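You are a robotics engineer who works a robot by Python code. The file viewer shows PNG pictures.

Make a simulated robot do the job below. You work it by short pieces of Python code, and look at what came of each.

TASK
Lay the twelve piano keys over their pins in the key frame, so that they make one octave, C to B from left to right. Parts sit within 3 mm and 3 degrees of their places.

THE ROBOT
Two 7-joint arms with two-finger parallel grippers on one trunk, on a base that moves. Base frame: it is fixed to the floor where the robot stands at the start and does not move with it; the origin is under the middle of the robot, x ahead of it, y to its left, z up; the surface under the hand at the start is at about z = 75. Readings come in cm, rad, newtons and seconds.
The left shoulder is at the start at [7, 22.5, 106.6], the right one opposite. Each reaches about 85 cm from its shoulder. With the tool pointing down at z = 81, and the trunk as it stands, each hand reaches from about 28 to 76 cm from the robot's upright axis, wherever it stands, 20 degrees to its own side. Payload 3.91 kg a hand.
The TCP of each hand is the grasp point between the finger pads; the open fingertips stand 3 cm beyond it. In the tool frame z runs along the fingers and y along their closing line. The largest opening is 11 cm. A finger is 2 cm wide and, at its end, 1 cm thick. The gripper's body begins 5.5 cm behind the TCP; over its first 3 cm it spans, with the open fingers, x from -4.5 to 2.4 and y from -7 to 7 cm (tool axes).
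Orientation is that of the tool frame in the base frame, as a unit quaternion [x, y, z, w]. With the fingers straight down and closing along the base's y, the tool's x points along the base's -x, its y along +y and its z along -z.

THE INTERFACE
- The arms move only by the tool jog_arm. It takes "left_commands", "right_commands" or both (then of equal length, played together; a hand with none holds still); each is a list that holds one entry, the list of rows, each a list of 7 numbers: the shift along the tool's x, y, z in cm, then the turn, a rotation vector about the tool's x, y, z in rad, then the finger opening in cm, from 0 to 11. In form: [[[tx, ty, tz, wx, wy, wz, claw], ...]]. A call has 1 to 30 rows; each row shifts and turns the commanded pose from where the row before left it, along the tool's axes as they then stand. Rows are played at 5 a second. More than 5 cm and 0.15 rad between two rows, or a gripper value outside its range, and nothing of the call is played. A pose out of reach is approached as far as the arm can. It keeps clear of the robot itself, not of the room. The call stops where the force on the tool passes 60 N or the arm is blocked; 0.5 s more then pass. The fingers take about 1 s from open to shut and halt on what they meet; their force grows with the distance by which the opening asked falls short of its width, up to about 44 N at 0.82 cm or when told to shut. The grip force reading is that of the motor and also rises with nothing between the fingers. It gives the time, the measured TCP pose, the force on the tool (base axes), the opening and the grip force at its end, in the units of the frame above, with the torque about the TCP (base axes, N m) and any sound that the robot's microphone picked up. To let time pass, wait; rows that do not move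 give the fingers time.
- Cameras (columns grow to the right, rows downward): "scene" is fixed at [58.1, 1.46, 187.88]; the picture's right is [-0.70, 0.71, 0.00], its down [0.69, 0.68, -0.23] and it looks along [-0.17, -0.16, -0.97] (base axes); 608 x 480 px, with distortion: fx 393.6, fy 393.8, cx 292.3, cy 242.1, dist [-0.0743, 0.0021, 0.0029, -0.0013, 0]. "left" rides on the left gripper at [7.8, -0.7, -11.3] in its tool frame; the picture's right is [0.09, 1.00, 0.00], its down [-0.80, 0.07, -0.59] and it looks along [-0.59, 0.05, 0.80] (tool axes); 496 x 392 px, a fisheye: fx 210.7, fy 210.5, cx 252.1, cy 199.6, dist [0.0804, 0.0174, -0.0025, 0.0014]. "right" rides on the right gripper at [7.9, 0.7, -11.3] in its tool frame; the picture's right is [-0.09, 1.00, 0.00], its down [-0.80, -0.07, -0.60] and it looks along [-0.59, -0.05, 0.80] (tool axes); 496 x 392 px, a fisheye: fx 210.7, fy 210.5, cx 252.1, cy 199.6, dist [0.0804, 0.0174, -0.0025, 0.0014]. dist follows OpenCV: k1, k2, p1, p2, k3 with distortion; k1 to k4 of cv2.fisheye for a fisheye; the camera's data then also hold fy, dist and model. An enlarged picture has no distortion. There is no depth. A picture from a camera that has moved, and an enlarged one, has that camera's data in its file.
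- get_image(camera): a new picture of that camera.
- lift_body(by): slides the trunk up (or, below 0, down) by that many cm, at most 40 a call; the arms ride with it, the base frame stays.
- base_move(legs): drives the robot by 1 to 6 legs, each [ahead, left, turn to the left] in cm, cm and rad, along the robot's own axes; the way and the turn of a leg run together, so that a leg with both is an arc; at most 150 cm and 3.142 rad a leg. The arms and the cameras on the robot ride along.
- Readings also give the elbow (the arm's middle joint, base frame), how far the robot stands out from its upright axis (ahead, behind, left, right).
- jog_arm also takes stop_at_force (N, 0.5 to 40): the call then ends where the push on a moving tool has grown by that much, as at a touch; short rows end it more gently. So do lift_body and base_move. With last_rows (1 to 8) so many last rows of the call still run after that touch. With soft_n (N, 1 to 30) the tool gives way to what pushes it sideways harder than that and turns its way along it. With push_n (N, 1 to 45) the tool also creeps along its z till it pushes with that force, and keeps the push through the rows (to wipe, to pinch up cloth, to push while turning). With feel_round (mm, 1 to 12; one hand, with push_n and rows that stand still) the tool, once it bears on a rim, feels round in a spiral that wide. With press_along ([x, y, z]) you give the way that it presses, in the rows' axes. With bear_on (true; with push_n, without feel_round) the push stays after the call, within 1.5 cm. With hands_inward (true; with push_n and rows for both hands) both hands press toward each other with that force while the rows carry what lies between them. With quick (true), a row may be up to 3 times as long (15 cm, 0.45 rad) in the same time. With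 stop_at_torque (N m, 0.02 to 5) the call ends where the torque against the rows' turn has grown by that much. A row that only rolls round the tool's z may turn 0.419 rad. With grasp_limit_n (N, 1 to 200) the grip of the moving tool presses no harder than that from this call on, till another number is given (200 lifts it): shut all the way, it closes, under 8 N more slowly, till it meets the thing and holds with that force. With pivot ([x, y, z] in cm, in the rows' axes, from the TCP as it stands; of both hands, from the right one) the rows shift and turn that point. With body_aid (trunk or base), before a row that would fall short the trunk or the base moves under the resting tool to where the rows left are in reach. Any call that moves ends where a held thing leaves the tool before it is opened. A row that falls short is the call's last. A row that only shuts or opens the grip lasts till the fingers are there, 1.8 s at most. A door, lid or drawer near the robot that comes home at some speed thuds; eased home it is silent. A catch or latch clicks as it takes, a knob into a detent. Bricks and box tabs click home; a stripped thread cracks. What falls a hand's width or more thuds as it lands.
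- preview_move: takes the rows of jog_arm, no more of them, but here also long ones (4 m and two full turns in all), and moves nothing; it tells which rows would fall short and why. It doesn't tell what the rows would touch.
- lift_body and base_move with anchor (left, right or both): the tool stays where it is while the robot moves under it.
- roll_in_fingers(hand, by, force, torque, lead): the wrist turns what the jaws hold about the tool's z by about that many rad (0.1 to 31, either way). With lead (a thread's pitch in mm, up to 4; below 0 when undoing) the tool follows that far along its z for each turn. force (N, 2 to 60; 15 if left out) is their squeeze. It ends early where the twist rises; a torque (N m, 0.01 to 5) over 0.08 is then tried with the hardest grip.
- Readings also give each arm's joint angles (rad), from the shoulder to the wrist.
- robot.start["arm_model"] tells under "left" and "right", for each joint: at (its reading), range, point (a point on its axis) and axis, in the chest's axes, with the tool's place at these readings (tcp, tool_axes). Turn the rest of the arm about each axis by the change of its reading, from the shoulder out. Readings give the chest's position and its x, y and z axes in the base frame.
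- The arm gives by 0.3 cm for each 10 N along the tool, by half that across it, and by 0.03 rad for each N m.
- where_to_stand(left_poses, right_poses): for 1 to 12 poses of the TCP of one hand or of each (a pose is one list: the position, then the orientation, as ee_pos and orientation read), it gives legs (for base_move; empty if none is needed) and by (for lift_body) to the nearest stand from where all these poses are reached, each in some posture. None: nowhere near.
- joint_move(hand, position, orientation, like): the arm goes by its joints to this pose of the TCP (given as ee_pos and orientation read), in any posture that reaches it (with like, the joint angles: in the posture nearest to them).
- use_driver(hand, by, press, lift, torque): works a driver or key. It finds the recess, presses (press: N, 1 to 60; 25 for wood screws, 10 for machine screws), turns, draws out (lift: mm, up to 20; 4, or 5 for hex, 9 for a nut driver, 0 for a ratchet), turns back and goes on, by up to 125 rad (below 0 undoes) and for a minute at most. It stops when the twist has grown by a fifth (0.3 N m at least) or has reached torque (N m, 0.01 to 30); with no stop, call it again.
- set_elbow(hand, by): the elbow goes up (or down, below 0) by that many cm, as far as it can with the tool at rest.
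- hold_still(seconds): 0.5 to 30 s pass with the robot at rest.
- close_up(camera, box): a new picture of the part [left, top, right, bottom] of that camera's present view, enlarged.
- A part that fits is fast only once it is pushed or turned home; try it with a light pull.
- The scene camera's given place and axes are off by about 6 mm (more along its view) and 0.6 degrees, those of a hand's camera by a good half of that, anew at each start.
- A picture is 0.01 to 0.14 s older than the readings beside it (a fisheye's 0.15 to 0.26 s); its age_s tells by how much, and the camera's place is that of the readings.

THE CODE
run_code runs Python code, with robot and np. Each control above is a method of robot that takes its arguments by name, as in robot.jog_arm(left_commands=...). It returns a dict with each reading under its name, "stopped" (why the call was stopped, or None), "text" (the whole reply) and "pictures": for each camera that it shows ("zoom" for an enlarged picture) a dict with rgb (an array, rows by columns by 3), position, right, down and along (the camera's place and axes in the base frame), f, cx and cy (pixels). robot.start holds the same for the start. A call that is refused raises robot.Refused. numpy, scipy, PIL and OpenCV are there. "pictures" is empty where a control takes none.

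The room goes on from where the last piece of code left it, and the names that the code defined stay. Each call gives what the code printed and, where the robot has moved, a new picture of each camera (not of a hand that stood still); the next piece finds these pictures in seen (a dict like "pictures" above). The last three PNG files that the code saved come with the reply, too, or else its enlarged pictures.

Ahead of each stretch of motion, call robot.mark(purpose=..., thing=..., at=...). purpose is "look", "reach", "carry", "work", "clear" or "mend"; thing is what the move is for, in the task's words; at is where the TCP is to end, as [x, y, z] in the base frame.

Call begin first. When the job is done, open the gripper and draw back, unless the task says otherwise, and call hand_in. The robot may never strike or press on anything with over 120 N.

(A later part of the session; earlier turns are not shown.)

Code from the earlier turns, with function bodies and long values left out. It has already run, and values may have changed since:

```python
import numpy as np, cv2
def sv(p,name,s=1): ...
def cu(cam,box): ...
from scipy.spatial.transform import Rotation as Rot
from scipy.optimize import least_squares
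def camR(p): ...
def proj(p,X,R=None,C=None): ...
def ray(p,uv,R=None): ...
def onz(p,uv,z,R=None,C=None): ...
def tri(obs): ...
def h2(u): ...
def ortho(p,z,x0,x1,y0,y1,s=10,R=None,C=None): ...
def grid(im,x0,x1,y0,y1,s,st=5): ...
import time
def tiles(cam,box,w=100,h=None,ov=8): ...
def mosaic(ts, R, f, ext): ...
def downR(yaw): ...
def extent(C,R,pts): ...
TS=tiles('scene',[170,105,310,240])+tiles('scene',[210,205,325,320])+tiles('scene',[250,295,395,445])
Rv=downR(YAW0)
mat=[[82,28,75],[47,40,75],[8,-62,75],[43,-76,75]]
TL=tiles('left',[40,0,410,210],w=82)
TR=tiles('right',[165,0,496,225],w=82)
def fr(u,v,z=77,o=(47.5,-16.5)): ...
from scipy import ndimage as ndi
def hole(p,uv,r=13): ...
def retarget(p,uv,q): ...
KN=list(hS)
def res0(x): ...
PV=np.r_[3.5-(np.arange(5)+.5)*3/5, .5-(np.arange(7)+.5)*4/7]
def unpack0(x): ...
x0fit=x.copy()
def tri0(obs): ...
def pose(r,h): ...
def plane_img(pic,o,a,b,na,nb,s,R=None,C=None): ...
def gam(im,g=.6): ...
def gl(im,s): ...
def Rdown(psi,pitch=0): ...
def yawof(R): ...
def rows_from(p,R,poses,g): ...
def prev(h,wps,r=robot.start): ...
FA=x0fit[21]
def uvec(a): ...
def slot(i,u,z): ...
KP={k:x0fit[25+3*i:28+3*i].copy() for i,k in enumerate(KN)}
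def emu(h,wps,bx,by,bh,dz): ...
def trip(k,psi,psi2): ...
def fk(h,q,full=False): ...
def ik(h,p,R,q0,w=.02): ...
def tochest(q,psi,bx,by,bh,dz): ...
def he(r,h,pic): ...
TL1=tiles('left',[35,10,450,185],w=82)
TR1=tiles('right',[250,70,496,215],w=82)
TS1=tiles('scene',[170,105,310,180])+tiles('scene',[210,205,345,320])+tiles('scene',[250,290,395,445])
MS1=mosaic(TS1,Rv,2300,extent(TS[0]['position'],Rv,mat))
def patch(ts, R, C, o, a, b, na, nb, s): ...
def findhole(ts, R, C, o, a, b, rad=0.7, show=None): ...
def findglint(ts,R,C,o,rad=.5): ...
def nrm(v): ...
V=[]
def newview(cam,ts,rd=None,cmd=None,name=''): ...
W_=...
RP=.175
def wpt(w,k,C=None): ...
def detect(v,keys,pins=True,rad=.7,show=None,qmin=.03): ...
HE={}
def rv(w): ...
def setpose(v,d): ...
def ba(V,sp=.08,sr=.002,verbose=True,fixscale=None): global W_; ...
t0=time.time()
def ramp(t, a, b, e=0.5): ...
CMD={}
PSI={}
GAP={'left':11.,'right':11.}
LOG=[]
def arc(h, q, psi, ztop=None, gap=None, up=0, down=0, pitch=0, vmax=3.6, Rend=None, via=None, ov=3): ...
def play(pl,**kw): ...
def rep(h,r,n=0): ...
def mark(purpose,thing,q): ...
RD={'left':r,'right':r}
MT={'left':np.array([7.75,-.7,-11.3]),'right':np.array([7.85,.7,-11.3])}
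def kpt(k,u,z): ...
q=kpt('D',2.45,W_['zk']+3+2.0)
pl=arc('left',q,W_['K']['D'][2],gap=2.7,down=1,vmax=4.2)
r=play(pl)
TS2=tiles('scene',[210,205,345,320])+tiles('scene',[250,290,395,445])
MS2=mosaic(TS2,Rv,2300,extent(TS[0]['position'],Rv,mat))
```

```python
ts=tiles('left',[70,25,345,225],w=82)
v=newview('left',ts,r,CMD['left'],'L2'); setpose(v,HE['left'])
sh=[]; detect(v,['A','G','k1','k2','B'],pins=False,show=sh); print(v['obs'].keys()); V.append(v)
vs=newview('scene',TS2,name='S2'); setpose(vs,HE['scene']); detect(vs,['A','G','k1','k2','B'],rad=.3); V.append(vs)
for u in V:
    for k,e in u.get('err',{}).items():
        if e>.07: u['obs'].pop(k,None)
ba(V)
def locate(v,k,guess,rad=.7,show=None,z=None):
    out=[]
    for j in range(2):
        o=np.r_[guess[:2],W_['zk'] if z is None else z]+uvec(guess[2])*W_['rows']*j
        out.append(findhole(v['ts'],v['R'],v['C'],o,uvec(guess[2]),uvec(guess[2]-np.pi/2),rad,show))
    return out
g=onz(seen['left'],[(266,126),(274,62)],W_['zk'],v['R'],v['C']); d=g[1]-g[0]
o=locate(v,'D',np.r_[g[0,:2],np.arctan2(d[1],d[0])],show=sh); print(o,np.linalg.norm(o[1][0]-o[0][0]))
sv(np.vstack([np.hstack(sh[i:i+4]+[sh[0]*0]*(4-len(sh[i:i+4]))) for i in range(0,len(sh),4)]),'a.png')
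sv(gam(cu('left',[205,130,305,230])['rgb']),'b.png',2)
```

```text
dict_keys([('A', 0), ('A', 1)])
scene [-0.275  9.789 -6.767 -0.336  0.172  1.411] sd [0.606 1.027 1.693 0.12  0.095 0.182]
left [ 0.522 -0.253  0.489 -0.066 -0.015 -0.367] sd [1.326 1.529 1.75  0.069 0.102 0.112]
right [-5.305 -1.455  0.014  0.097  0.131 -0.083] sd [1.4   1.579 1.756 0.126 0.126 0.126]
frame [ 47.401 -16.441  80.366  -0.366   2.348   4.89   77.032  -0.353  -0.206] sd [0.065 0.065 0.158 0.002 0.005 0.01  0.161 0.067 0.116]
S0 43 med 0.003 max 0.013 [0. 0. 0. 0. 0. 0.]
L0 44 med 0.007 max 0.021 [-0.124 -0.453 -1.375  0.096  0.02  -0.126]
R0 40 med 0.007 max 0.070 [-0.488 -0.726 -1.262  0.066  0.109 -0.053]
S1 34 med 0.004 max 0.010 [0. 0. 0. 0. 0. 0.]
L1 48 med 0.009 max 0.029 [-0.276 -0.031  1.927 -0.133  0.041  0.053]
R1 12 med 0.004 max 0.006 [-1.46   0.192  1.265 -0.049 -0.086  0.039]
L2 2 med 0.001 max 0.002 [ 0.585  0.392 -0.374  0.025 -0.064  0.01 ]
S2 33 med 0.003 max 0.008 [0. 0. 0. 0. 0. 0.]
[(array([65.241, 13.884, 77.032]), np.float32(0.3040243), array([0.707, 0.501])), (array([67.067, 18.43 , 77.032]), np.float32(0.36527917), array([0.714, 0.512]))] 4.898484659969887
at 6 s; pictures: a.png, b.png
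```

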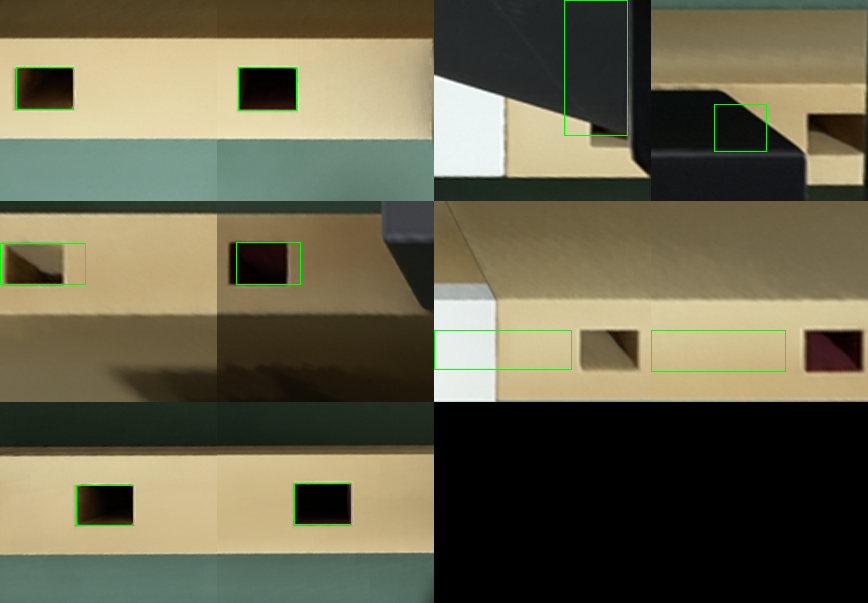

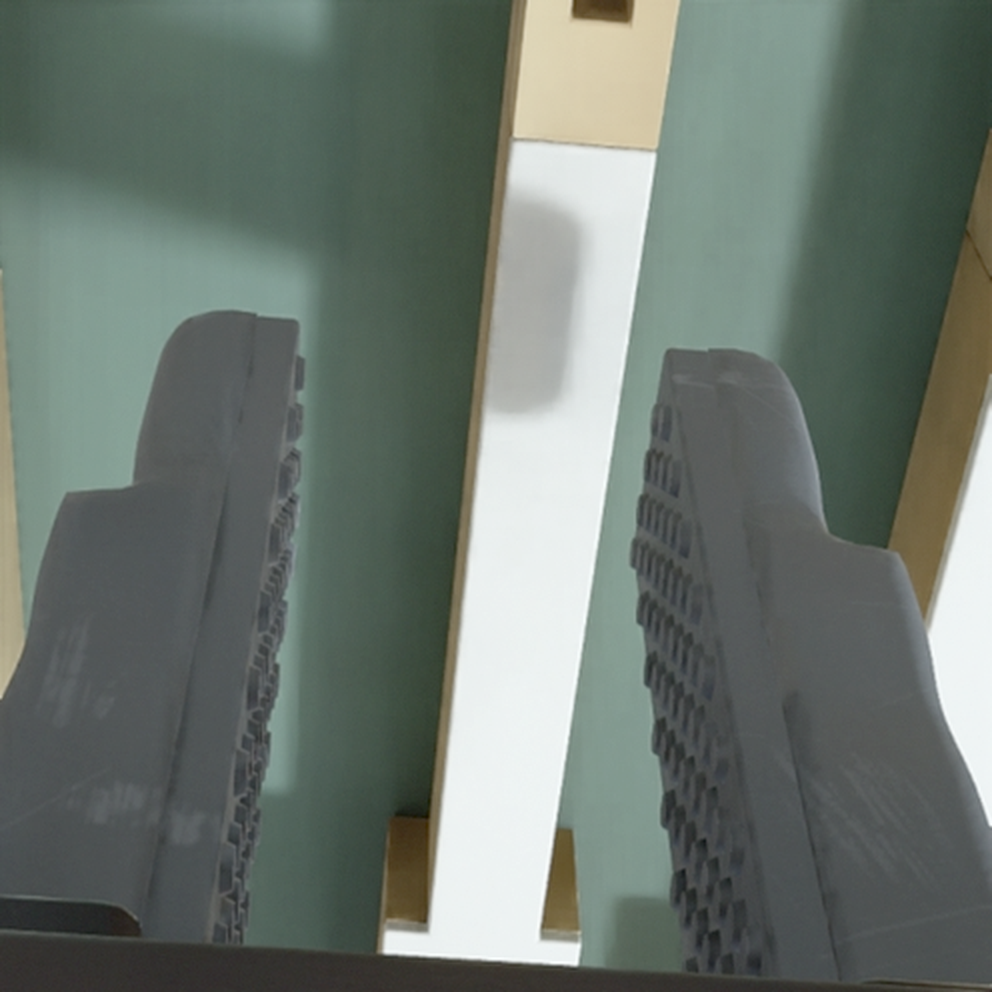

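```python
detect(v,['A','k2','B'],pins=False,rad=.4); print(v['obs'].keys())
ba(V)
o=locate(v,'D',np.r_[g[0,:2],np.arctan2(d[1],d[0])]); d=o[1][0]-o[0][0]
KNOW={k:W_['K'][k].copy() for k in KN}
KNOW['D']=np.r_[o[0][0][:2],np.arctan2(d[1],d[0])]; print(KNOW['D'],np.linalg.norm(d))
MOUNT={'left':np.array([8.0,-.77,-11.45])}
MR_={}
def mountR(h):
    return Rot.from_matrix([u['rd'][1].T@u['R0'] for u in V if u['cam']==h]).mean().as_matrix()@rv(HE[h][:3])
MR_['left']=mountR('left')
def toolpose(v):
    h=v['cam']; R=v['R']@MR_[h].T; return v['C']-R@MOUNT[h],R
pv_,Rv_=toolpose(v); print('vision tcp',pv_,'cmd',CMD['left'][0],1e3*Rot.from_matrix(CMD['left'][1].T@Rv_).as_rotvec())
OFF={'left':CMD['left'][0]-pv_}
def kpt(k,u,z): return np.r_[KNOW[k][:2],z]+uvec(KNOW[k][2])*u
def addrows(pl,gaps):
    pl['rows']+= [[0,0,0,0,0,0,float(g)] for g in gaps]; pl['gap']=gaps[-1]; return pl
q=kpt('D',2.45,W_['zk']+3-1.5)+OFF['left']
pl=arc('left',q,KNOW['D'][2],ztop=CMD['left'][0][2],down=2,vmax=2.4,ov=1)
print(np.array(pl['rows']))
assert np.abs(OFF['left']).max()<.45
mark('reach','piano key D',q)
r=play(addrows(pl,[0]))
```

```text
dict_keys([('A', 0), ('A', 1), ('k2', 0), ('k2', 1), ('B', 0), ('B', 1)])
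scene [-0.313  9.724 -6.837 -0.327  0.171  1.429] sd [0.597 1.018 1.685 0.118 0.094 0.18 ]
left [ 0.49  -0.24   0.594 -0.061 -0.014 -0.363] sd [1.201 1.453 1.657 0.068 0.101 0.112]
right [-5.305 -1.409 -0.042  0.116  0.142 -0.084] sd [1.4   1.577 1.752 0.125 0.126 0.126]
frame [ 47.403 -16.434  80.387  -0.365   2.347   4.888  77.054  -0.351  -0.209] sd [0.063 0.065 0.156 0.002 0.005 0.01  0.159 0.066 0.115]
S0 43 med 0.003 max 0.013 [0. 0. 0. 0. 0. 0.]
L0 44 med 0.007 max 0.021 [-0.119 -0.426 -1.555  0.094  0.024 -0.134]
R0 40 med 0.007 max 0.070 [-0.49  -0.717 -1.272  0.064  0.11  -0.053]
S1 34 med 0.004 max 0.009 [0. 0. 0. 0. 0. 0.]
L1 48 med 0.009 max 0.029 [-0.255  0.01   1.758 -0.13   0.046  0.045]
R1 12 med 0.004 max 0.006 [-1.458  0.201  1.257 -0.044 -0.085  0.039]
L2 6 med 0.002 max 0.005 [ 0.548  0.333  0.014  0.025 -0.072  0.027]
S2 33 med 0.003 max 0.008 [0. 0. 0. 0. 0. 0.]
[65.245 13.887  1.189] 4.886698084762149
vision tcp [63.326 11.21  81.941] cmd [63.297 10.925 81.699] [-2.266 -2.505 -2.769]
[[ 0.902  0.123  0.     0.     0.    -0.     2.7  ]
 [ 1.924  0.264  0.     0.     0.    -0.001  2.7  ]
 [ 1.924  0.265  0.496  0.     0.    -0.001  2.7  ]
 [ 0.901  0.125  1.197  0.     0.    -0.     2.7  ]
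 [ 0.     0.     1.197  0.     0.     0.     2.7  ]
 [ 0.     0.     0.496  0.     0.     0.     2.7  ]]
left rows 7 t 8.0 stopped None pos [66.01 15.92 78.29] off [-0.12   0.045 -0.022] rot mrad [-2.194 -3.896 -2.458] 
   F [-0.3, -0.4, 0.0] T [-0.01, 0.01, -0.01] gap 1.15 43.9 q [1.927, 0.775, -2.269, 1.293, -1.203, 0.361, 0.485] chest z 106.51
    {"left joints allow a turn about the tool's z of": [3.491, -2.618]}
at 8 s; pictures: scene, left
```

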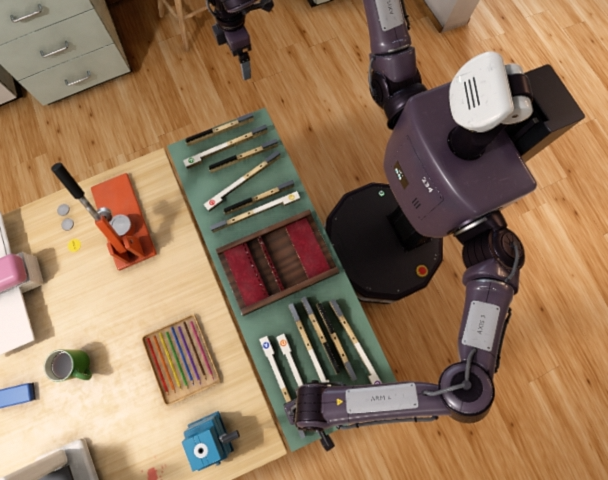

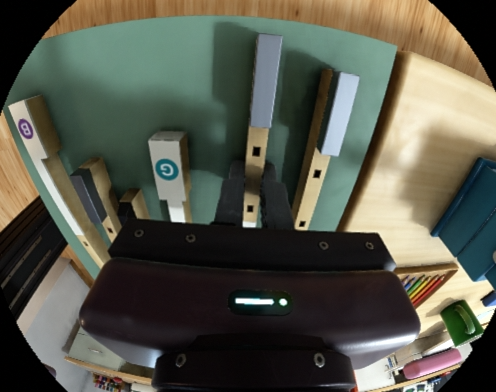

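```python
ts=tiles('left',[215,25,365,235],w=82)+tiles('left',[70,160,152,242],w=82)
v=newview('left',ts,r,CMD['left'],'L3'); setpose(v,HE['left'])
sh=[]; detect(v,['A','k2'],pins=False,rad=.5); print(v['obs'].keys()); V.append(v)
ba(V)
MR_['left']=mountR('left')
pv_,Rv_=toolpose(v); print('vision tcp',pv_,'cmd-vision',CMD['left'][0]-pv_,1e3*Rot.from_matrix(CMD['left'][1].T@Rv_).as_rotvec())
o=locate(v,'D',KNOW['D'],rad=.5,show=sh); print(o,np.linalg.norm(o[1][0]-o[0][0]))
for X,_,_ in o: print(Rv_.T@(X-pv_))
d=o[1][0]-o[0][0]; a=np.arctan2(d[1],d[0])
im1,_=patch(ts,v['R'],v['C'],o[0][0]+uvec(a)*5.5,uvec(a),uvec(a-np.pi/2),16,5,100)
im2,_=patch(ts,v['R'],v['C'],o[0][0]+uvec(a)*5.5+[0,0,1.15],uvec(a),uvec(a-np.pi/2),16,3,100)
sv(gam(np.vstack([im1,im2]),.7),'a.png')
vgrip=v
```

```text
dict_keys([('A', 0), ('A', 1), ('k2', 1)])
scene [-0.273  9.758 -6.992 -0.299  0.138  1.488] sd [0.595 1.017 1.634 0.114 0.09  0.172]
left [ 0.34   0.143  0.13  -0.066 -0.043 -0.403] sd [1.168 1.382 1.563 0.063 0.099 0.11 ]
right [-5.301 -1.335 -0.138  0.128  0.119 -0.102] sd [1.4   1.563 1.729 0.119 0.124 0.125]
frame [ 47.352 -16.433  80.413  -0.365   2.346   4.884  77.082  -0.354  -0.204] sd [0.058 0.059 0.15  0.002 0.004 0.009 0.152 0.067 0.116]
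S0 43 med 0.003 max 0.013 [0. 0. 0. 0. 0. 0.]
L0 44 med 0.007 max 0.021 [ 0.053 -0.714 -1.199  0.093  0.014 -0.125]
R0 40 med 0.007 max 0.070 [-0.479 -0.704 -1.289  0.069  0.105 -0.057]
S1 34 med 0.004 max 0.010 [0. 0. 0. 0. 0. 0.]
L1 48 med 0.009 max 0.029 [-0.102 -0.292  2.104 -0.137  0.04   0.058]
R1 12 med 0.004 max 0.006 [-1.468  0.215  1.238 -0.047 -0.084  0.04 ]
L2 6 med 0.003 max 0.006 [ 0.333 -0.007  0.383 -0.027 -0.007  0.077]
S2 33 med 0.003 max 0.008 [0. 0. 0. 0. 0. 0.]
L3 3 med 0.002 max 0.003 [-0.162  1.06  -1.243  0.06  -0.055 -0.08 ]
vision tcp [66.125 16.1   78.545] cmd-vision [ 0.005 -0.224 -0.233] [-1.209 -3.179 -2.054]
[(array([65.222, 13.847, 77.082]), np.float32(0.27536333), array([0.705, 0.501])), (array([67.04 , 18.377, 77.082]), np.float32(0.36795953), array([0.713, 0.512]))] 4.8808098564148175
[-2.422 -0.005  1.471]
[2.459 0.003 1.455]
at 8 s; pictures: a.png
```

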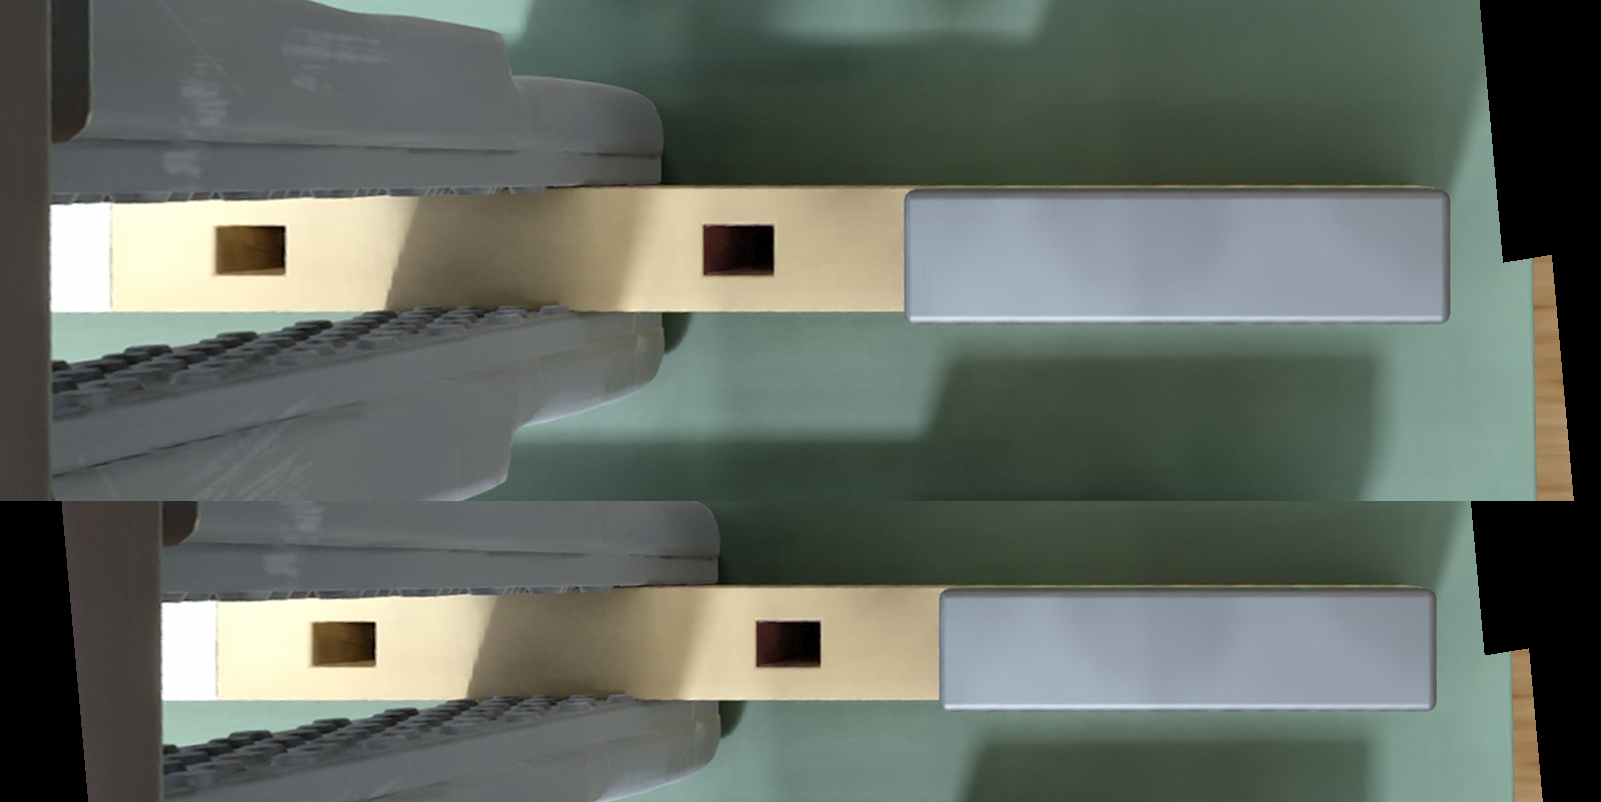

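```python
def slotp(i,u,z):
    F=W_['F']; return np.r_[F[:2],z]+uvec(F[3])*u+uvec(F[3]+np.pi/2)*PV[i]*W_['W']
OFF['left']=np.array([-.01,-.25,-.24])
q=slotp(2,2.43,84.85)+OFF['left']
pl=arc('left',q,W_['F'][3],ztop=86.3,up=2,down=0,ov=2,vmax=3.8)
print(np.array(pl['rows']))
mark('carry','piano key D',q)
r=play(pl)
```

```text
[[ 0.     0.    -1.17   0.     0.     0.     0.   ]
 [ 0.     0.    -2.824  0.     0.     0.     0.   ]
 [-0.528 -0.048 -2.824  0.     0.     0.042  0.   ]
 [-1.541 -0.074 -1.17   0.     0.     0.111  0.   ]
 [-2.411  0.151  0.     0.     0.     0.138  0.   ]
 [-3.008  0.611  0.     0.     0.     0.139  0.   ]
 [-3.249  1.147  0.     0.     0.     0.139  0.   ]
 [-3.14   1.628  0.     0.     0.     0.139  0.   ]
 [-2.885  2.047  0.     0.     0.     0.139  0.   ]
 [-2.573  2.427  0.     0.     0.     0.139  0.   ]
 [-2.155  2.688  0.     0.     0.     0.139  0.   ]
 [-1.569  2.638  0.     0.     0.     0.139  0.   ]
 [-0.936  2.227  0.423  0.     0.     0.138  0.   ]
 [-0.397  1.491  0.845  0.     0.     0.111  0.   ]
 [-0.079  0.524  0.423  0.     0.     0.042  0.   ]]
left rows 15 t 12.2 stopped None pos [ 51.16 -12.95  84.69] off [-0.128  0.219  0.08 ] rot mrad [-3.935  0.727 -1.102] 
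   F [-0.1, 0.8, -0.1] T [0.0, -0.04, 0.0] gap 1.15 43.9 q [2.058, 0.183, -2.136, 1.477, -1.138, 0.515, -0.291] chest z 106.6
    {"left joints allow a turn about the tool's z of": [2.967, -3.316]}
at 12 s; pictures: scene, left
```

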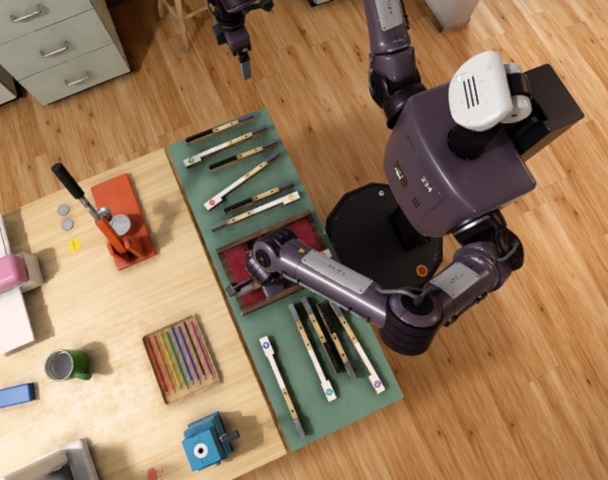

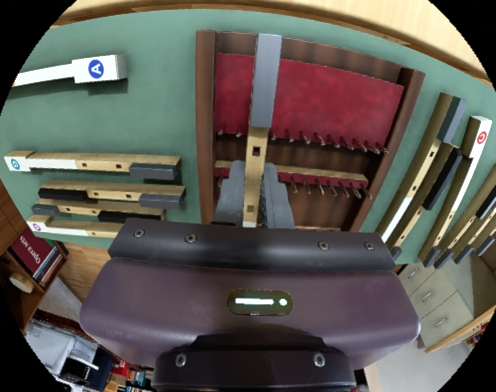

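```python
ts=tiles('left',[190,25,440,235],w=82)+tiles('left',[70,135,152,217],w=82)+tiles('left',[400,130,482,240],w=82)
v=newview('left',ts,r,CMD['left'],'L4'); setpose(v,HE['left'])
detect(v,['G','k1','k2','E','k3','C'],pins=False,rad=.7); print(v['obs'].keys()); V.append(v)
ba(V)
def pinsheet(v,ids,s=130,half=.6,zlen=3.0):
    ims=[]
    for (i,j) in ids:
        X=wpt(W_,('p',i,j)); d=nrm(X-v['C']); a=nrm(np.cross(d,[0,0,1.])); b=np.cross(d,a)
        o=X+b*.6
        im,_=patch(v['ts'],v['R'],v['C'],o,a,b,2*half,2.2,s); im=gam(im,.6).copy()
        c=(int(half*s*16),int((1.1-.6)*s*16)); 
        for t in range(0,360,30):
            cv2.circle(im,(int(c[0]+16*RP*s*np.cos(np.radians(t))),int(c[1]+16*RP*s*np.sin(np.radians(t)))),12,(0,255,0),-1,cv2.LINE_AA,4)
        cv2.putText(im,'%d,%d'%(i,j),(2,14),0,.45,(255,255,0),1); ims.append(im)
    return np.hstack(ims)
sv(np.vstack([pinsheet(v,[(i,j) for i in range(12)]) for j in (1,0)]),'a.png')
F=W_['F']
im,_=patch(ts,v['R'],v['C'],np.r_[F[:2],F[2]]+uvec(F[3])*3.5,uvec(F[3]-np.pi/2),-uvec(F[3]),20,12,80)
sv(gam(im,.7),'b.png')
```

```text
dict_keys([('G', 0), ('G', 1), ('k1', 0), ('k1', 1), ('k2', 0), ('E', 0), ('E', 1), ('k3', 0), ('k3', 1), ('C', 0), ('C', 1)])
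scene [-0.298  9.794 -6.917 -0.272  0.123  1.448] sd [0.59  1.004 1.545 0.109 0.081 0.168]
left [ 0.471 -0.417  0.312 -0.073 -0.075 -0.426] sd [1.02  1.252 1.47  0.047 0.092 0.108]
right [-5.265 -1.38  -0.086  0.098  0.078 -0.117] sd [1.399 1.542 1.689 0.106 0.116 0.122]
frame [ 47.32  -16.427  80.371  -0.365   2.348   4.888  77.038  -0.354  -0.204] sd [0.044 0.045 0.147 0.002 0.004 0.008 0.148 0.067 0.116]
S0 43 med 0.003 max 0.013 [0. 0. 0. 0. 0. 0.]
L0 44 med 0.007 max 0.021 [-0.065 -0.174 -1.301  0.118  0.012 -0.111]
R0 40 med 0.007 max 0.070 [-0.485 -0.696 -1.271  0.078  0.101 -0.058]
S1 34 med 0.004 max 0.010 [0. 0. 0. 0. 0. 0.]
L1 48 med 0.009 max 0.029 [-0.226  0.231  1.99  -0.136  0.033  0.069]
R1 12 med 0.004 max 0.007 [-1.449  0.19   1.24  -0.061 -0.088  0.037]
L2 6 med 0.003 max 0.006 [ 0.341  0.333  0.201 -0.041 -0.014  0.111]
S2 33 med 0.003 max 0.008 [0. 0. 0. 0. 0. 0.]
L3 3 med 0.003 max 0.004 [-0.119  1.332 -1.362  0.049 -0.066 -0.047]
L4 11 med 0.003 max 0.006 [ 0.236 -1.871  0.585 -0.003  0.021 -0.096]
at 12 s; pictures: a.png, b.png
```

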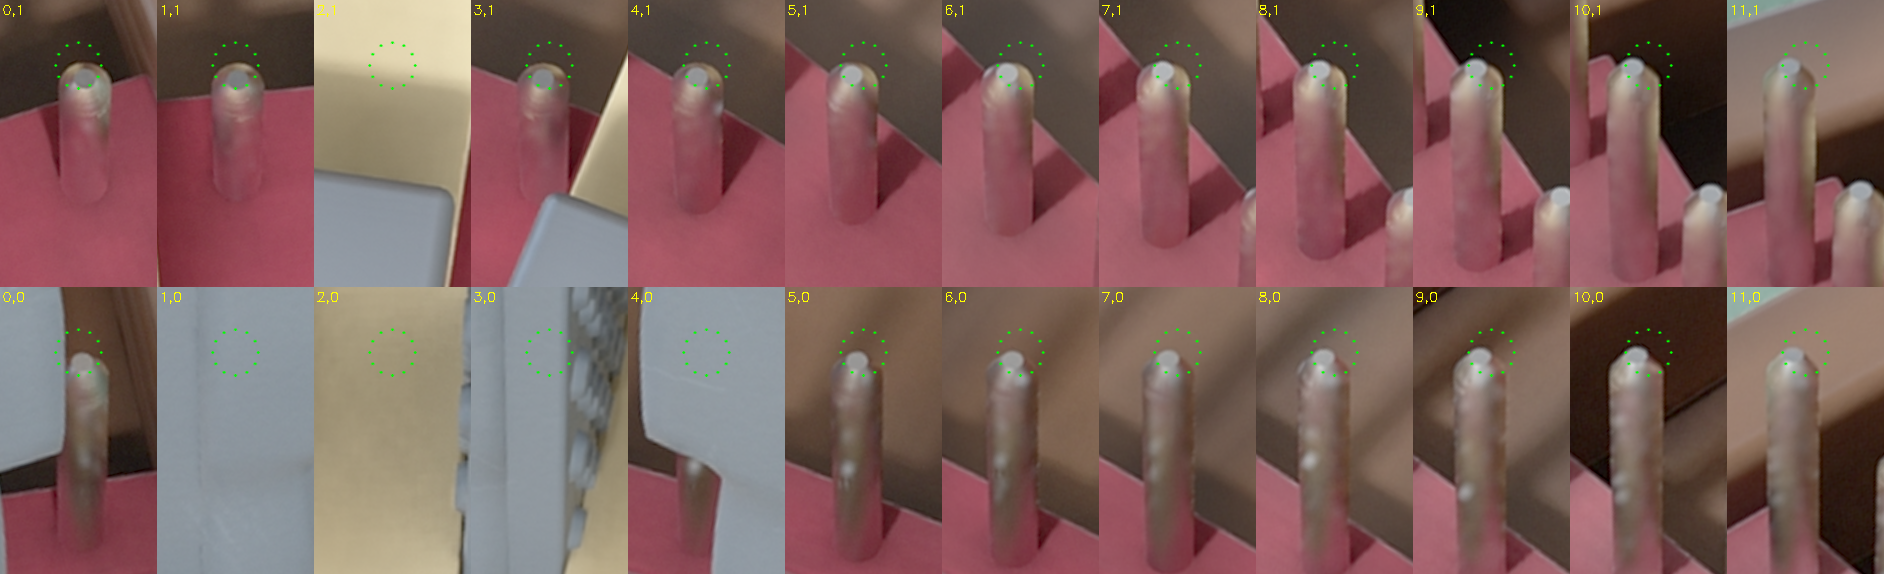

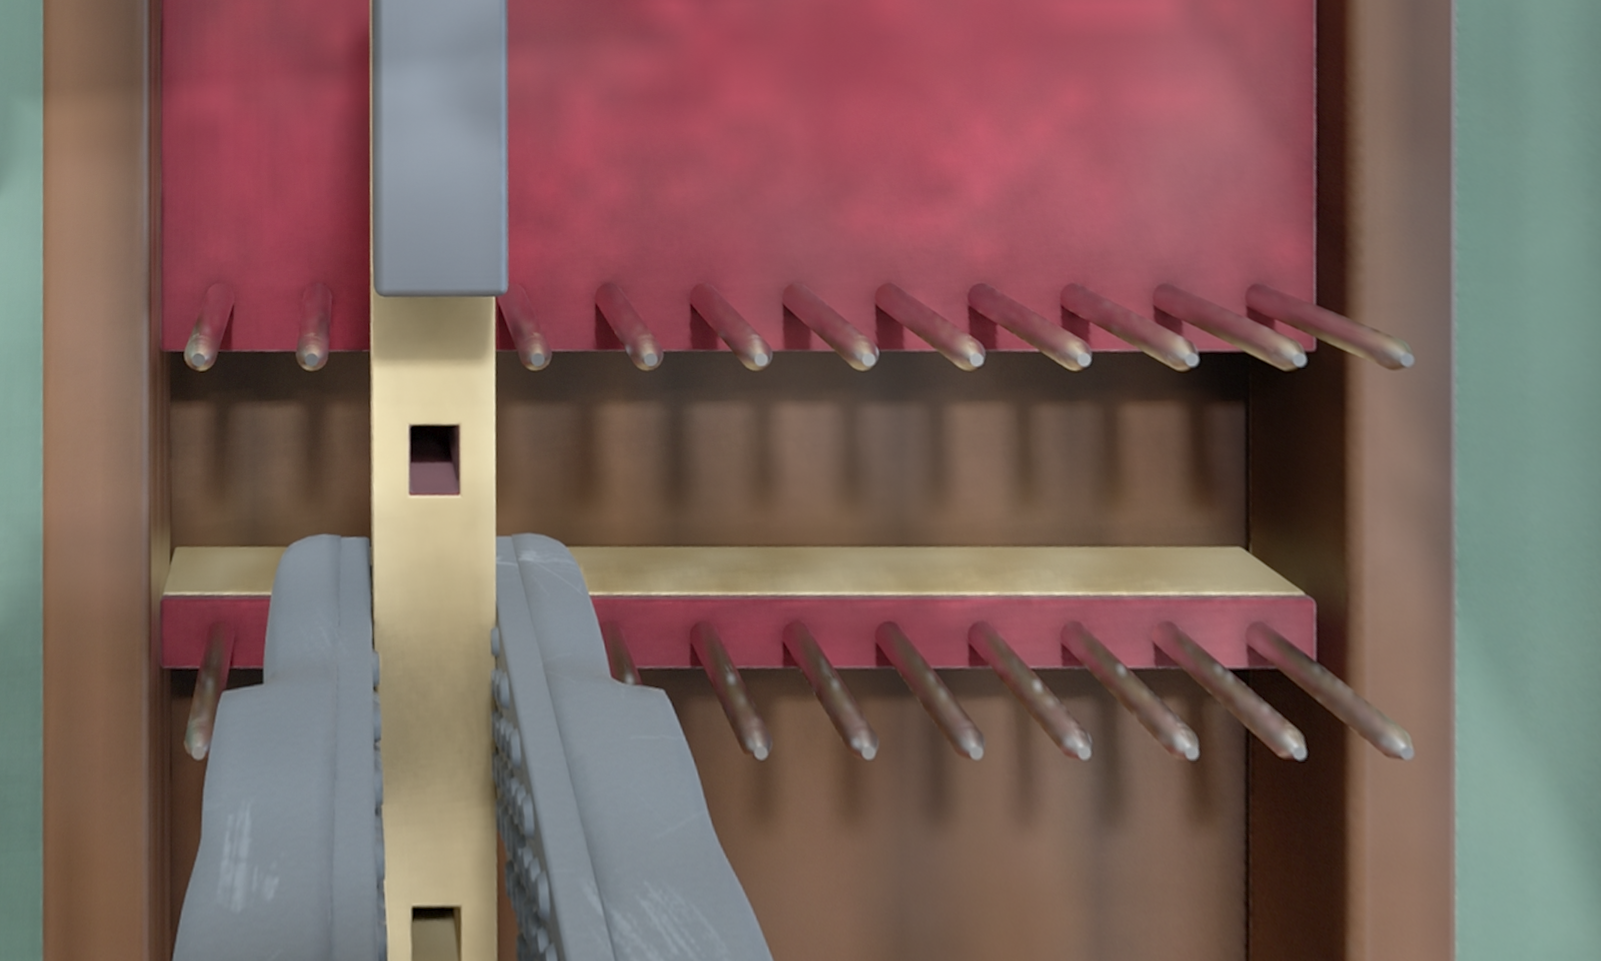

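```python
RP=0.0
def findtop(ts,R,C,o,rad=.3):
    s=150; a=np.array([1.,0,0]); b=np.array([0,1.,0]); hw=rad+.15; im,ok=patch(ts,R,C,o,a,b,2*hw,2*hw,s)
    if not ok.all(): return None,0
    g=(im[...,2]-.45*im[...,0]).astype(np.float32)
    yy,xx=np.mgrid[-20:21,-20:21]; rr=np.hypot(yy,xx)/s
    k1=np.clip((.085-rr)*s+.5,0,1); k2=np.clip((.125-rr)*s+.5,0,1)-k1
    sc=cv2.filter2D(g,-1,(k1/k1.sum()-k2/k2.sum()).astype(np.float32)); sc[:22]=sc[-22:]=-99; sc[:,:22]=sc[:,-22:]=-99
    j,i=np.unravel_index(sc.argmax(),sc.shape)
    return o+a*(i/s-hw)+b*(j/s-hw),sc.max()
def detectpins(v,rad=.3,qmin=12,ids=None):
    qs=[]
    for i in range(12):
        for j in range(2):
            v['obs'].pop(('p',i,j),None)
            if ids is not None and (i,j) not in ids: continue
            X,q=findtop(v['ts'],v['R'],v['C'],wpt(W_,('p',i,j)),rad); qs.append(int(q))
            if X is not None and q>qmin: v['obs'][('p',i,j)]=nrm(v['R'].T@(X-v['C']))
    return qs
ba(V,verbose=False)
print(detectpins(v,ids=[(i,1) for i in range(12) if i!=2]+[(i,0) for i in (0,5,6,7,8,9,10,11)]))
ba(V)
print({k:round(e,3) for k,e in v['err'].items()})
def pinsheet(v,ids,s=130,half=.55):
    ims=[]
    for (i,j) in ids:
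        X=wpt(W_,('p',i,j)); F=W_['F']
        im,_=patch(v['ts'],v['R'],v['C'],X,uvec(F[3]-np.pi/2),-uvec(F[3]),2*half,2*half,s); im=gam(im,.6).copy()
        for t in range(0,360,45):
            cv2.circle(im,(int(16*s*(half+.11*np.cos(np.radians(t)))),int(16*s*(half+.11*np.sin(np.radians(t))))),12,(0,255,0) if ('p',i,j) in v['obs'] else (0,0,255),-1,cv2.LINE_AA,4)
        cv2.putText(im,'%d,%d'%(i,j),(2,14),0,.45,(255,255,0),1); ims.append(im)
    return np.hstack(ims)
sv(np.vstack([pinsheet(v,[(i,j) for i in range(12)]) for j in (1,0)]),'a.png')
MR_['left']=mountR('left')
def inhand(v,guess,rad=.4,show=None):
    # guess: two hole centres in the tool frame (they fix the key's top plane); returns them as seen
    p,R=toolpose(v); a=R@nrm(guess[1]-guess[0]); b=R[:,1]; out=[]
    for gq in guess:
        X,q,sz=findhole(v['ts'],v['R'],v['C'],p+R@gq,a,b,rad,show); out.append(R.T@(X-p)); print('   hole',out[-1],round(float(q),2),sz)
    return np.array(out)
pg,Rg=toolpose(vgrip); o=locate(vgrip,'D',KNOW['D'],rad=.5); HG=np.array([Rg.T@(X-pg) for X,_,_ in o]); print(HG)
Hh=inhand(v,HG)
def offsets(v,Hh,i):
    p,R=toolpose(v); F=W_['F']; B=np.array([uvec(F[3]),uvec(F[3]+np.pi/2),[0,0,1]])
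    ax=nrm(Hh[1]-Hh[0]); dn=np.cross(ax,[0,1,0])
    return np.array([B@(p+R@(Hh[j]+dn*2.1)-wpt(W_,('p',i,j))) for j in range(2)])
print('hole mouths minus pin tops (u,v,z)',offsets(v,Hh,2))
pv_,Rv_=toolpose(v); print('vision tcp',pv_,'cmd-vision',CMD['left'][0]-pv_,1e3*Rot.from_matrix(CMD['left'][1].T@Rv_).as_rotvec())
```

```text
[21, 14, 16, 25, 28, 30, 39, 30, 41, 29, 47, 31, 49, 37, 45, 37, 45, 24, 31]
scene [-0.316 11.018 -7.296 -0.405  0.118  1.449] sd [0.543 0.87  1.538 0.094 0.077 0.168]
left [-0.021 -0.314  0.27  -0.079 -0.088 -0.429] sd [1.014 1.246 1.47  0.047 0.092 0.108]
right [-5.86  -1.554 -0.318  0.121  0.061 -0.135] sd [1.402 1.542 1.689 0.105 0.116 0.122]
frame [ 47.449 -16.467  80.387  -0.365   2.346   4.889  77.042  -0.367   0.8  ] sd [0.043 0.043 0.146 0.002 0.004 0.008 0.148 0.4   0.4  ]
S0 43 med 0.005 max 0.013 [0. 0. 0. 0. 0. 0.]
L0 44 med 0.007 max 0.019 [ 0.305  0.084 -1.166  0.111  0.015 -0.118]
R0 40 med 0.015 max 0.088 [-0.841 -0.843 -1.43   0.086  0.098 -0.07 ]
S1 34 med 0.005 max 0.011 [0. 0. 0. 0. 0. 0.]
L1 48 med 0.009 max 0.028 [ 0.027  0.135  1.907 -0.119  0.032  0.068]
R1 12 med 0.004 max 0.007 [-1.311  0.274  1.314 -0.065 -0.088  0.047]
L2 6 med 0.003 max 0.006 [ 0.535  0.348  0.232 -0.046 -0.005  0.108]
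S2 33 med 0.004 max 0.011 [0. 0. 0. 0. 0. 0.]
L3 3 med 0.002 max 0.003 [-0.121  1.215 -1.308  0.047 -0.061 -0.047]
L4 30 med 0.010 max 0.146 [-0.748 -1.891  0.432 -0.006  0.003 -0.085]
{('G', 0): np.float64(0.008), ('G', 1): np.float64(0.002), ('k1', 0): np.float64(0.003), ('k1', 1): np.float64(0.003), ('k2', 0): np.float64(0.005), ('E', 0): np.float64(0.008), ('E', 1): np.float64(0.012), ('k3', 0): np.float64(0.005), ('k3', 1): np.float64(0.001), ('C', 0): np.float64(0.007), ('C', 1): np.float64(0.005), ('p', 0, 0): np.float64(0.029), ('p', 0, 1): np.float64(0.146), ('p', 1, 1): np.float64(0.01), ('p', 3, 1): np.float64(0.007), ('p', 4, 1): np.float64(0.002), ('p', 5, 0): np.float64(0.025), ('p', 5, 1): np.float64(0.005), ('p', 6, 0): np.float64(0.023), ('p', 6, 1): np.float64(0.01), ('p', 7, 0): np.float64(0.022), ('p', 7, 1): np.float64(0.01), ('p', 8, 0): np.float64(0.021), ('p', 8, 1): np.float64(0.007), ('p', 9, 0): np.float64(0.029), ('p', 9, 1): np.float64(0.012), ('p', 10, 0): np.float64(0.033), ('p', 10, 1): np.float64(0.016), ('p', 11, 0): np.float64(0.017), ('p', 11, 1): np.float64(0.016)}
[[-2.434 -0.001  1.474]
 [ 2.451  0.005  1.459]]
   hole [-2.426 -0.003  1.474] 0.19 [0.702 0.507]
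   hole [ 2.458 -0.008  1.459] 0.3 [0.715 0.511]
hole mouths minus pin tops (u,v,z) [[0.047 0.049 0.896]
 [0.041 0.068 0.91 ]]
vision tcp [ 51.453 -12.905  84.857] cmd-vision [-0.166 -0.263 -0.247] [-3.425 -0.229 -2.734]
at 12 s; pictures: a.png
```

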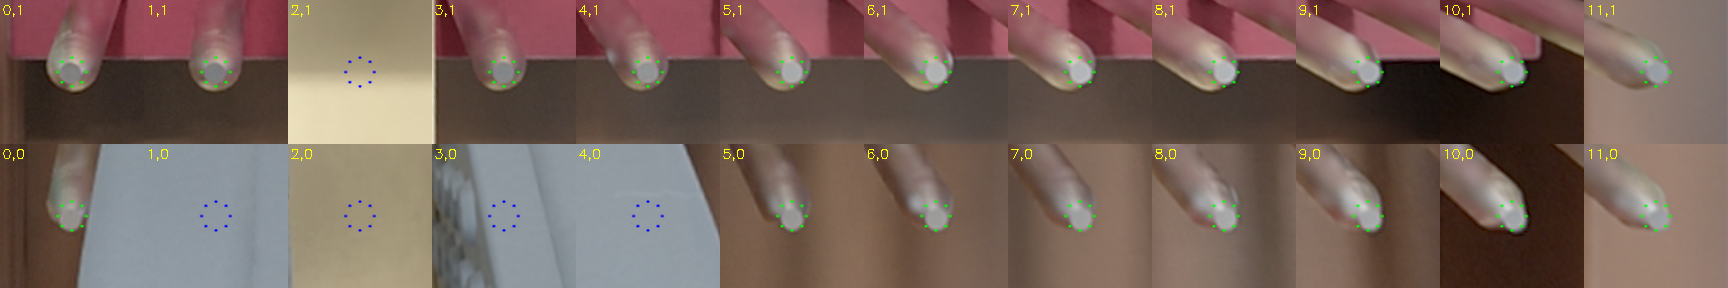

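```python
F=W_['F']; U=uvec(F[3]); Vv=uvec(F[3]+np.pi/2); Zd=np.array([0,0,-1.])
a=KNOW['G'][2]; side=uvec(a+np.pi/2)*.62
im1,_=patch(v['ts'],v['R'],v['C'],kpt('G',9,W_['zk'])+side,uvec(a),Zd,8,6,100)
im2,_=patch(v['ts'],v['R'],v['C'],wpt(W_,('p',9,0))+Zd,-Vv,Zd,6,6,100)
im3,_=patch(v['ts'],v['R'],v['C'],wpt(W_,('p',11,1))+Zd,-U,Zd,4,6,100)
a=KNOW['k3'][2]
im4,_=patch(v['ts'],v['R'],v['C'],kpt('k3',-2,W_['zk'])-uvec(a+np.pi/2)*.6,uvec(a),Zd,8,6,100)
a=KNOW['k1'][2]; u=V[6]
im5,_=patch(u['ts'],u['R'],u['C'],kpt('k1',-10.4,W_['zk']),uvec(a+np.pi/2),Zd,10.01,6,100)
sv(np.vstack([np.hstack([gl(gam(i),100) for i in (im1,im2,im3)])[:,:1800],np.hstack([gl(gam(i,.45),100) for i in (im4,im5)])[:,:1800]]),'a.png')
```

```text
at 12 s; pictures: a.png
```

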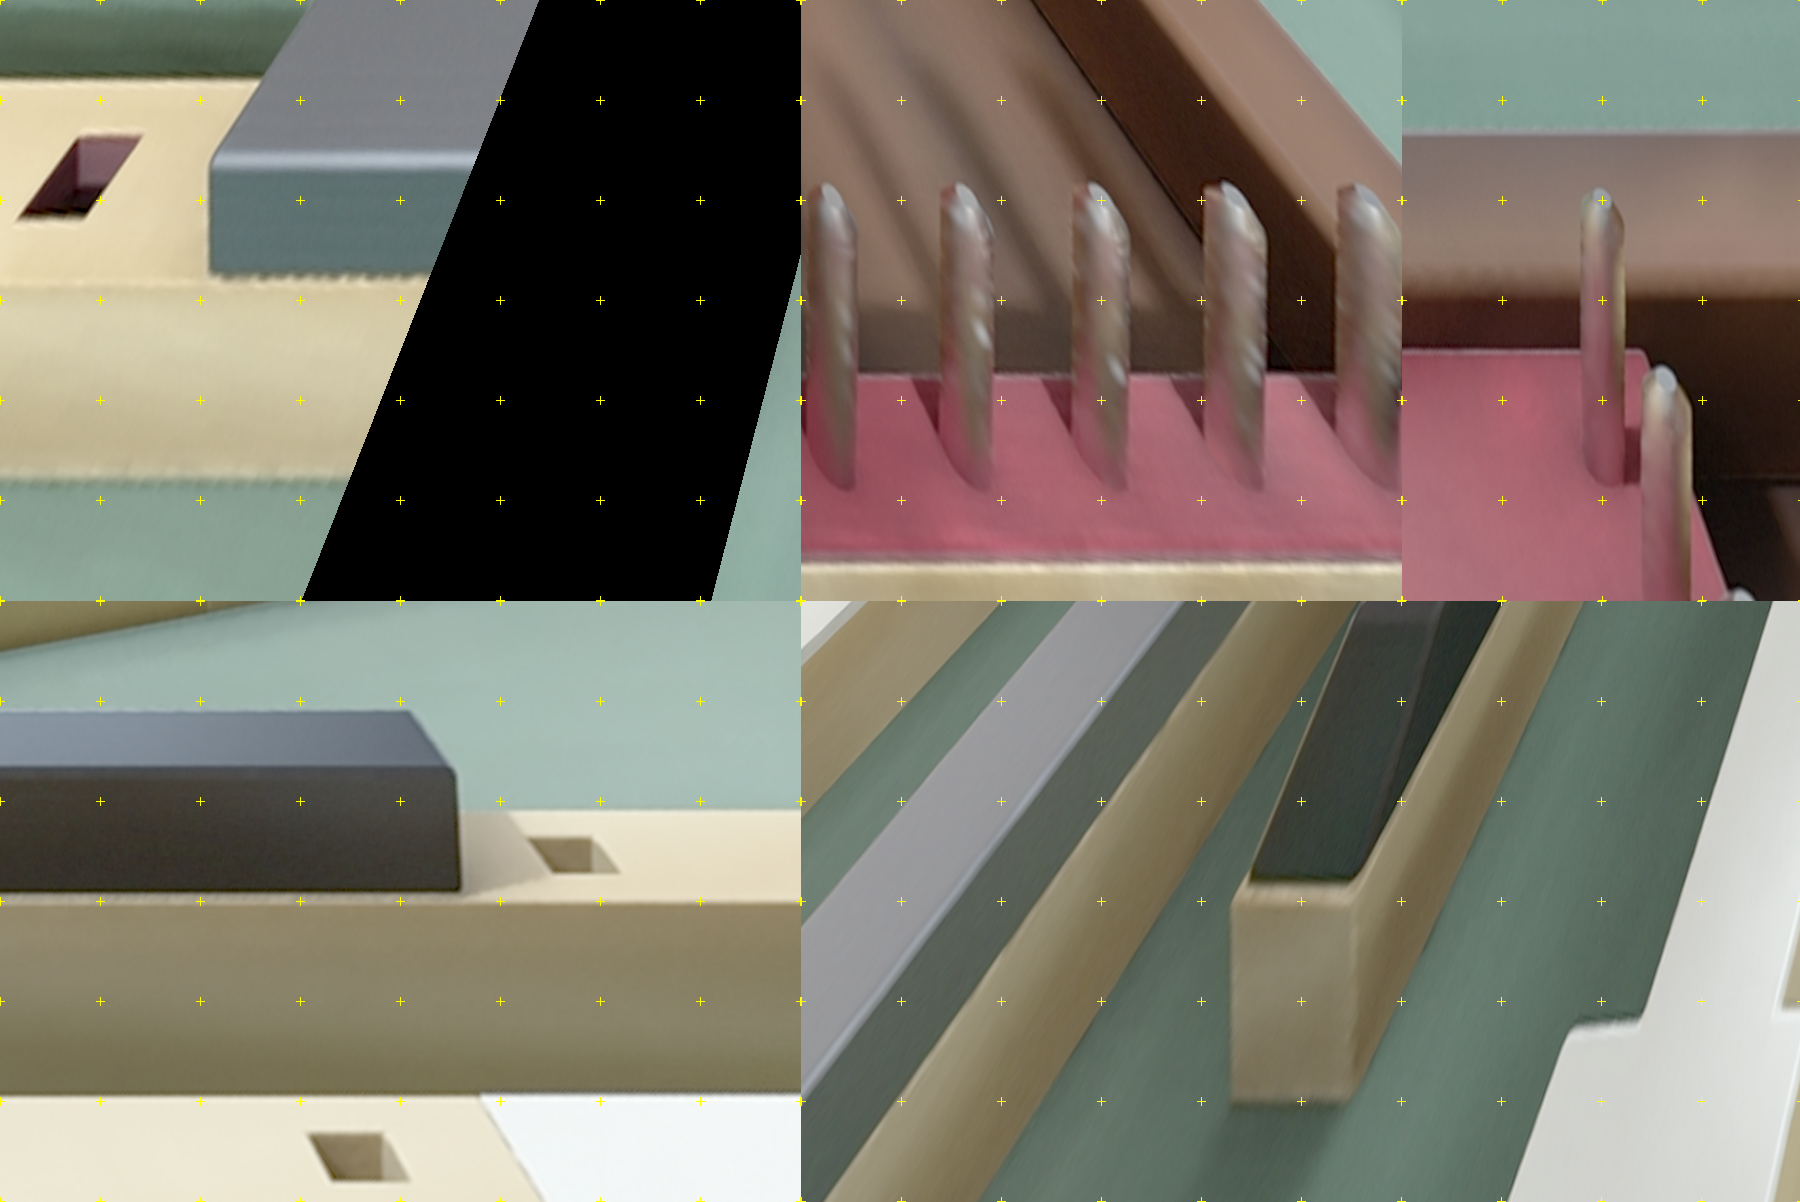

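```python
KH=2.0; PINL=2.62
def keyframe(v,Hh):
    p,R=toolpose(v); ax=nrm(Hh[1]-Hh[0]); dn=nrm(np.cross(ax,[0,1,0])); K=np.array([ax,np.cross(dn,ax),dn]).T
    return p,R,K,Hh.mean(0)+dn*KH
def lowerplan(v,Hh,i,short=0.0,dv=0.,du=0.):
    h=v['cam']; p,R,K,mid=keyframe(v,Hh); F=W_['F']
    Rt=Rdown(F[3])@K.T; pt=slotp(i,W_['rows']/2+du,F[2]-PINL+short)+uvec(F[3]+np.pi/2)*dv-Rt@mid
    dp=pt-p; dR=Rot.from_matrix(R.T@Rt).as_rotvec(); clear=(p+R@mid)[2]-F[2]
    print('shift u,v,z',np.array([dp@uvec(F[3]),dp@uvec(F[3]+np.pi/2),dp[2]]),'turn mrad',dR*1e3,'clear of pins',round(clear,2))
    D=-dp[2]; zs=[]; z=0
    while z<D-1e-6:
        st=.32 if z<clear+.5 else .48
        if not zs: st=.2
        if D-z<.75: st=min(st,.25)
        z=min(D,z+st)
        if D-z<.06: z=D
        zs.append(z)
    p0,R0=CMD[h]; poses=[]
    for z in zs:
        s=min(1,z/max(.2,clear-.35)); poses.append((p0+np.r_[dp[:2]*s,-z],R0@rv(dR*s)))
    return dict(h=h,rows=rows_from(p0,R0,poses,GAP[h]),end=poses[-1],psi=PSI[h]-dR[2],gap=GAP[h])
pl=lowerplan(v,Hh,2)
mark('carry','piano key D',pl['end'][0])
r=play(pl,stop_at_force=4)
```

```text
shift u,v,z [-0.034 -0.071 -3.623] turn mrad [ 3.431 -2.879  3.803] clear of pins 1.0
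left rows 11 t 14.6 stopped None pos [ 51.18 -13.03  81.17] off [-0.051  0.193  0.183] rot mrad [ 4.071 -0.551 -0.975] 
   F [0.1, 1.1, 1.3] T [0.05, 0.0, -0.04] gap 1.15 43.8 q [1.986, 0.159, -2.159, 1.454, -1.105, 0.464, -0.288] chest z 106.6
    {"left joints allow a turn about the tool's z of": [2.967, -3.491]}
at 15 s; pictures: scene, left
```

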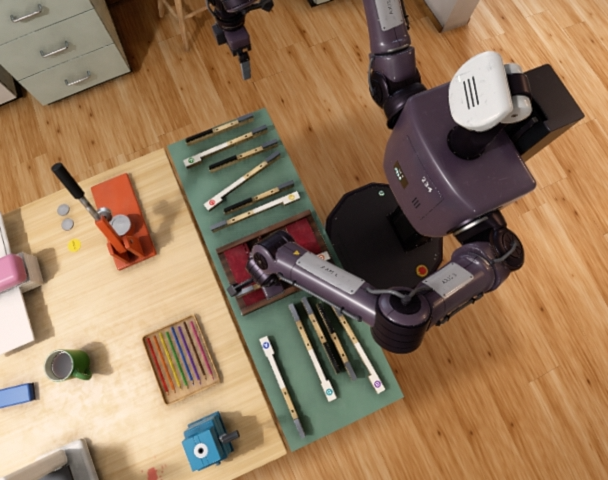

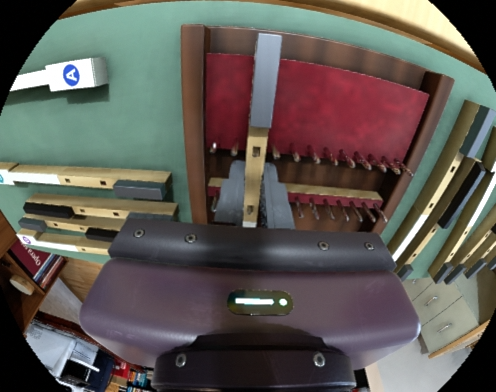

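```python
def pnp(v,sp=.12,sr=.003):
    ks=list(v['obs']); X=np.array([wpt(W_,k) for k in ks]); O=np.array([v['obs'][k] for k in ks])
    def f(d):
        setpose(v,HE[v['cam']]+d); e=(nrm((X-v['C'])@v['R'])-O)*np.linalg.norm(X-v['C'],axis=1)[:,None]
        v['err']=dict(zip(ks,np.linalg.norm(e,axis=1))); e=e/.012; n=np.linalg.norm(e,axis=1,keepdims=True)+1e-9
        return np.r_[(e*np.sqrt(c*np.log1p(n**2/c))/n).ravel(),d/np.repeat([sr,sp],3)]
    d=np.zeros(6)
    for c in (100,4): d=least_squares(f,d,x_scale='jac').x
    f(d); v['d']=d; e=np.array(list(v['err'].values()))
    return 'n %d inl %d med %.3f'%(len(e),(e<.04).sum(),np.median(e)),d*[1e3,1e3,1e3,1,1,1]
ts=tiles('left',[190,110,420,235],w=82)
v=newview('left',ts,r,CMD['left'],'L5'); setpose(v,HE['left'])
print(detectpins(v,rad=.35)); print(pnp(v))
Hh=inhand(v,HG)
def offsets(v,Hh,i):
    p,R,K,mid=keyframe(v,Hh); F=W_['F']; B=np.array([uvec(F[3]),uvec(F[3]+np.pi/2),[0,0,1]])
    return np.array([B@(p+R@(Hh[j]+K[:,2]*KH)-wpt(W_,('p',i,j))) for j in range(2)])
print(offsets(v,Hh,2))
pv_,Rv_=toolpose(v); print('cmd-vision',CMD['left'][0]-pv_,1e3*Rot.from_matrix(CMD['left'][1].T@Rv_).as_rotvec())
im,_=patch(ts,v['R'],v['C'],slotp(2,3,79.77),-Vv,-U,9,9,100); sv(gam(im,.7),'a.png')
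def scenecheck(keys,show=None):
    for k in keys:
        c=proj(seen['scene'],kpt(k,2.45,W_['zk']),V[0]['R'],V[0]['C']); t=[cu('scene',[c[0]-50,c[1]-39,c[0]+50,c[1]+39])]
        o=locate(dict(ts=t,R=V[0]['R'],C=V[0]['C']),k,KNOW[k],rad=.5,show=show)
        print(k,[((X-kpt(k,W_['rows']*j,W_['zk']))[:2].round(2).tolist(),round(float(q),2)) if X is not None else None for j,(X,q,sz) in enumerate(o)])
scenecheck(['A','G','B','k1','k2','E','C','F','k3','k4','k5'])
```

```text
[23, 19, 4, 18, 16, 13, 16, 18, 3, 17, 31, 36, 28, 43, 31, 43, 28, 43, 31, 45, 32, 54, 27, 44]
('n 22 inl 15 med 0.007', array([ 0.329, -1.892, -2.019, -0.124, -0.067, -0.139]))
   hole [-2.47  -0.008  1.475] 0.05 [0.802 0.522]
   hole [ 2.448 -0.02   1.459] 0.13 [0.741 0.53 ]
[[ 0.09  -0.006 -2.445]
 [ 0.119 -0.006 -2.443]]
cmd-vision [-0.27  -0.171 -0.423] [ 6.487  0.188 -1.37 ]
A [([-0.08, 0.02], 0.18), ([-0.08, 0.02], 0.2)]
G [([-0.09, 0.03], 0.17), ([-0.1, 0.02], 0.18)]
B [([-0.09, 0.02], 0.15), ([-0.09, 0.01], 0.18)]
k1 [([-0.1, 0.02], 0.17), ([-0.1, 0.02], 0.19)]
k2 [([-0.1, 0.02], 0.15), ([-0.1, 0.02], 0.19)]
E [([-0.09, 0.0], 0.14), ([-0.1, 0.01], 0.17)]
C [([-0.07, 0.02], 0.14), ([-0.07, 0.01], 0.16)]
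F [([-0.06, 0.01], 0.12), ([-0.07, 0.01], 0.14)]
k3 [([-0.1, 0.01], 0.13), ([-0.1, 0.01], 0.15)]
k4 [([-0.09, 0.02], 0.12), ([-0.09, 0.01], 0.14)]
k5 [([-0.07, 0.02], 0.12), ([-0.06, 0.01], 0.14)]
at 15 s; pictures: a.png
```

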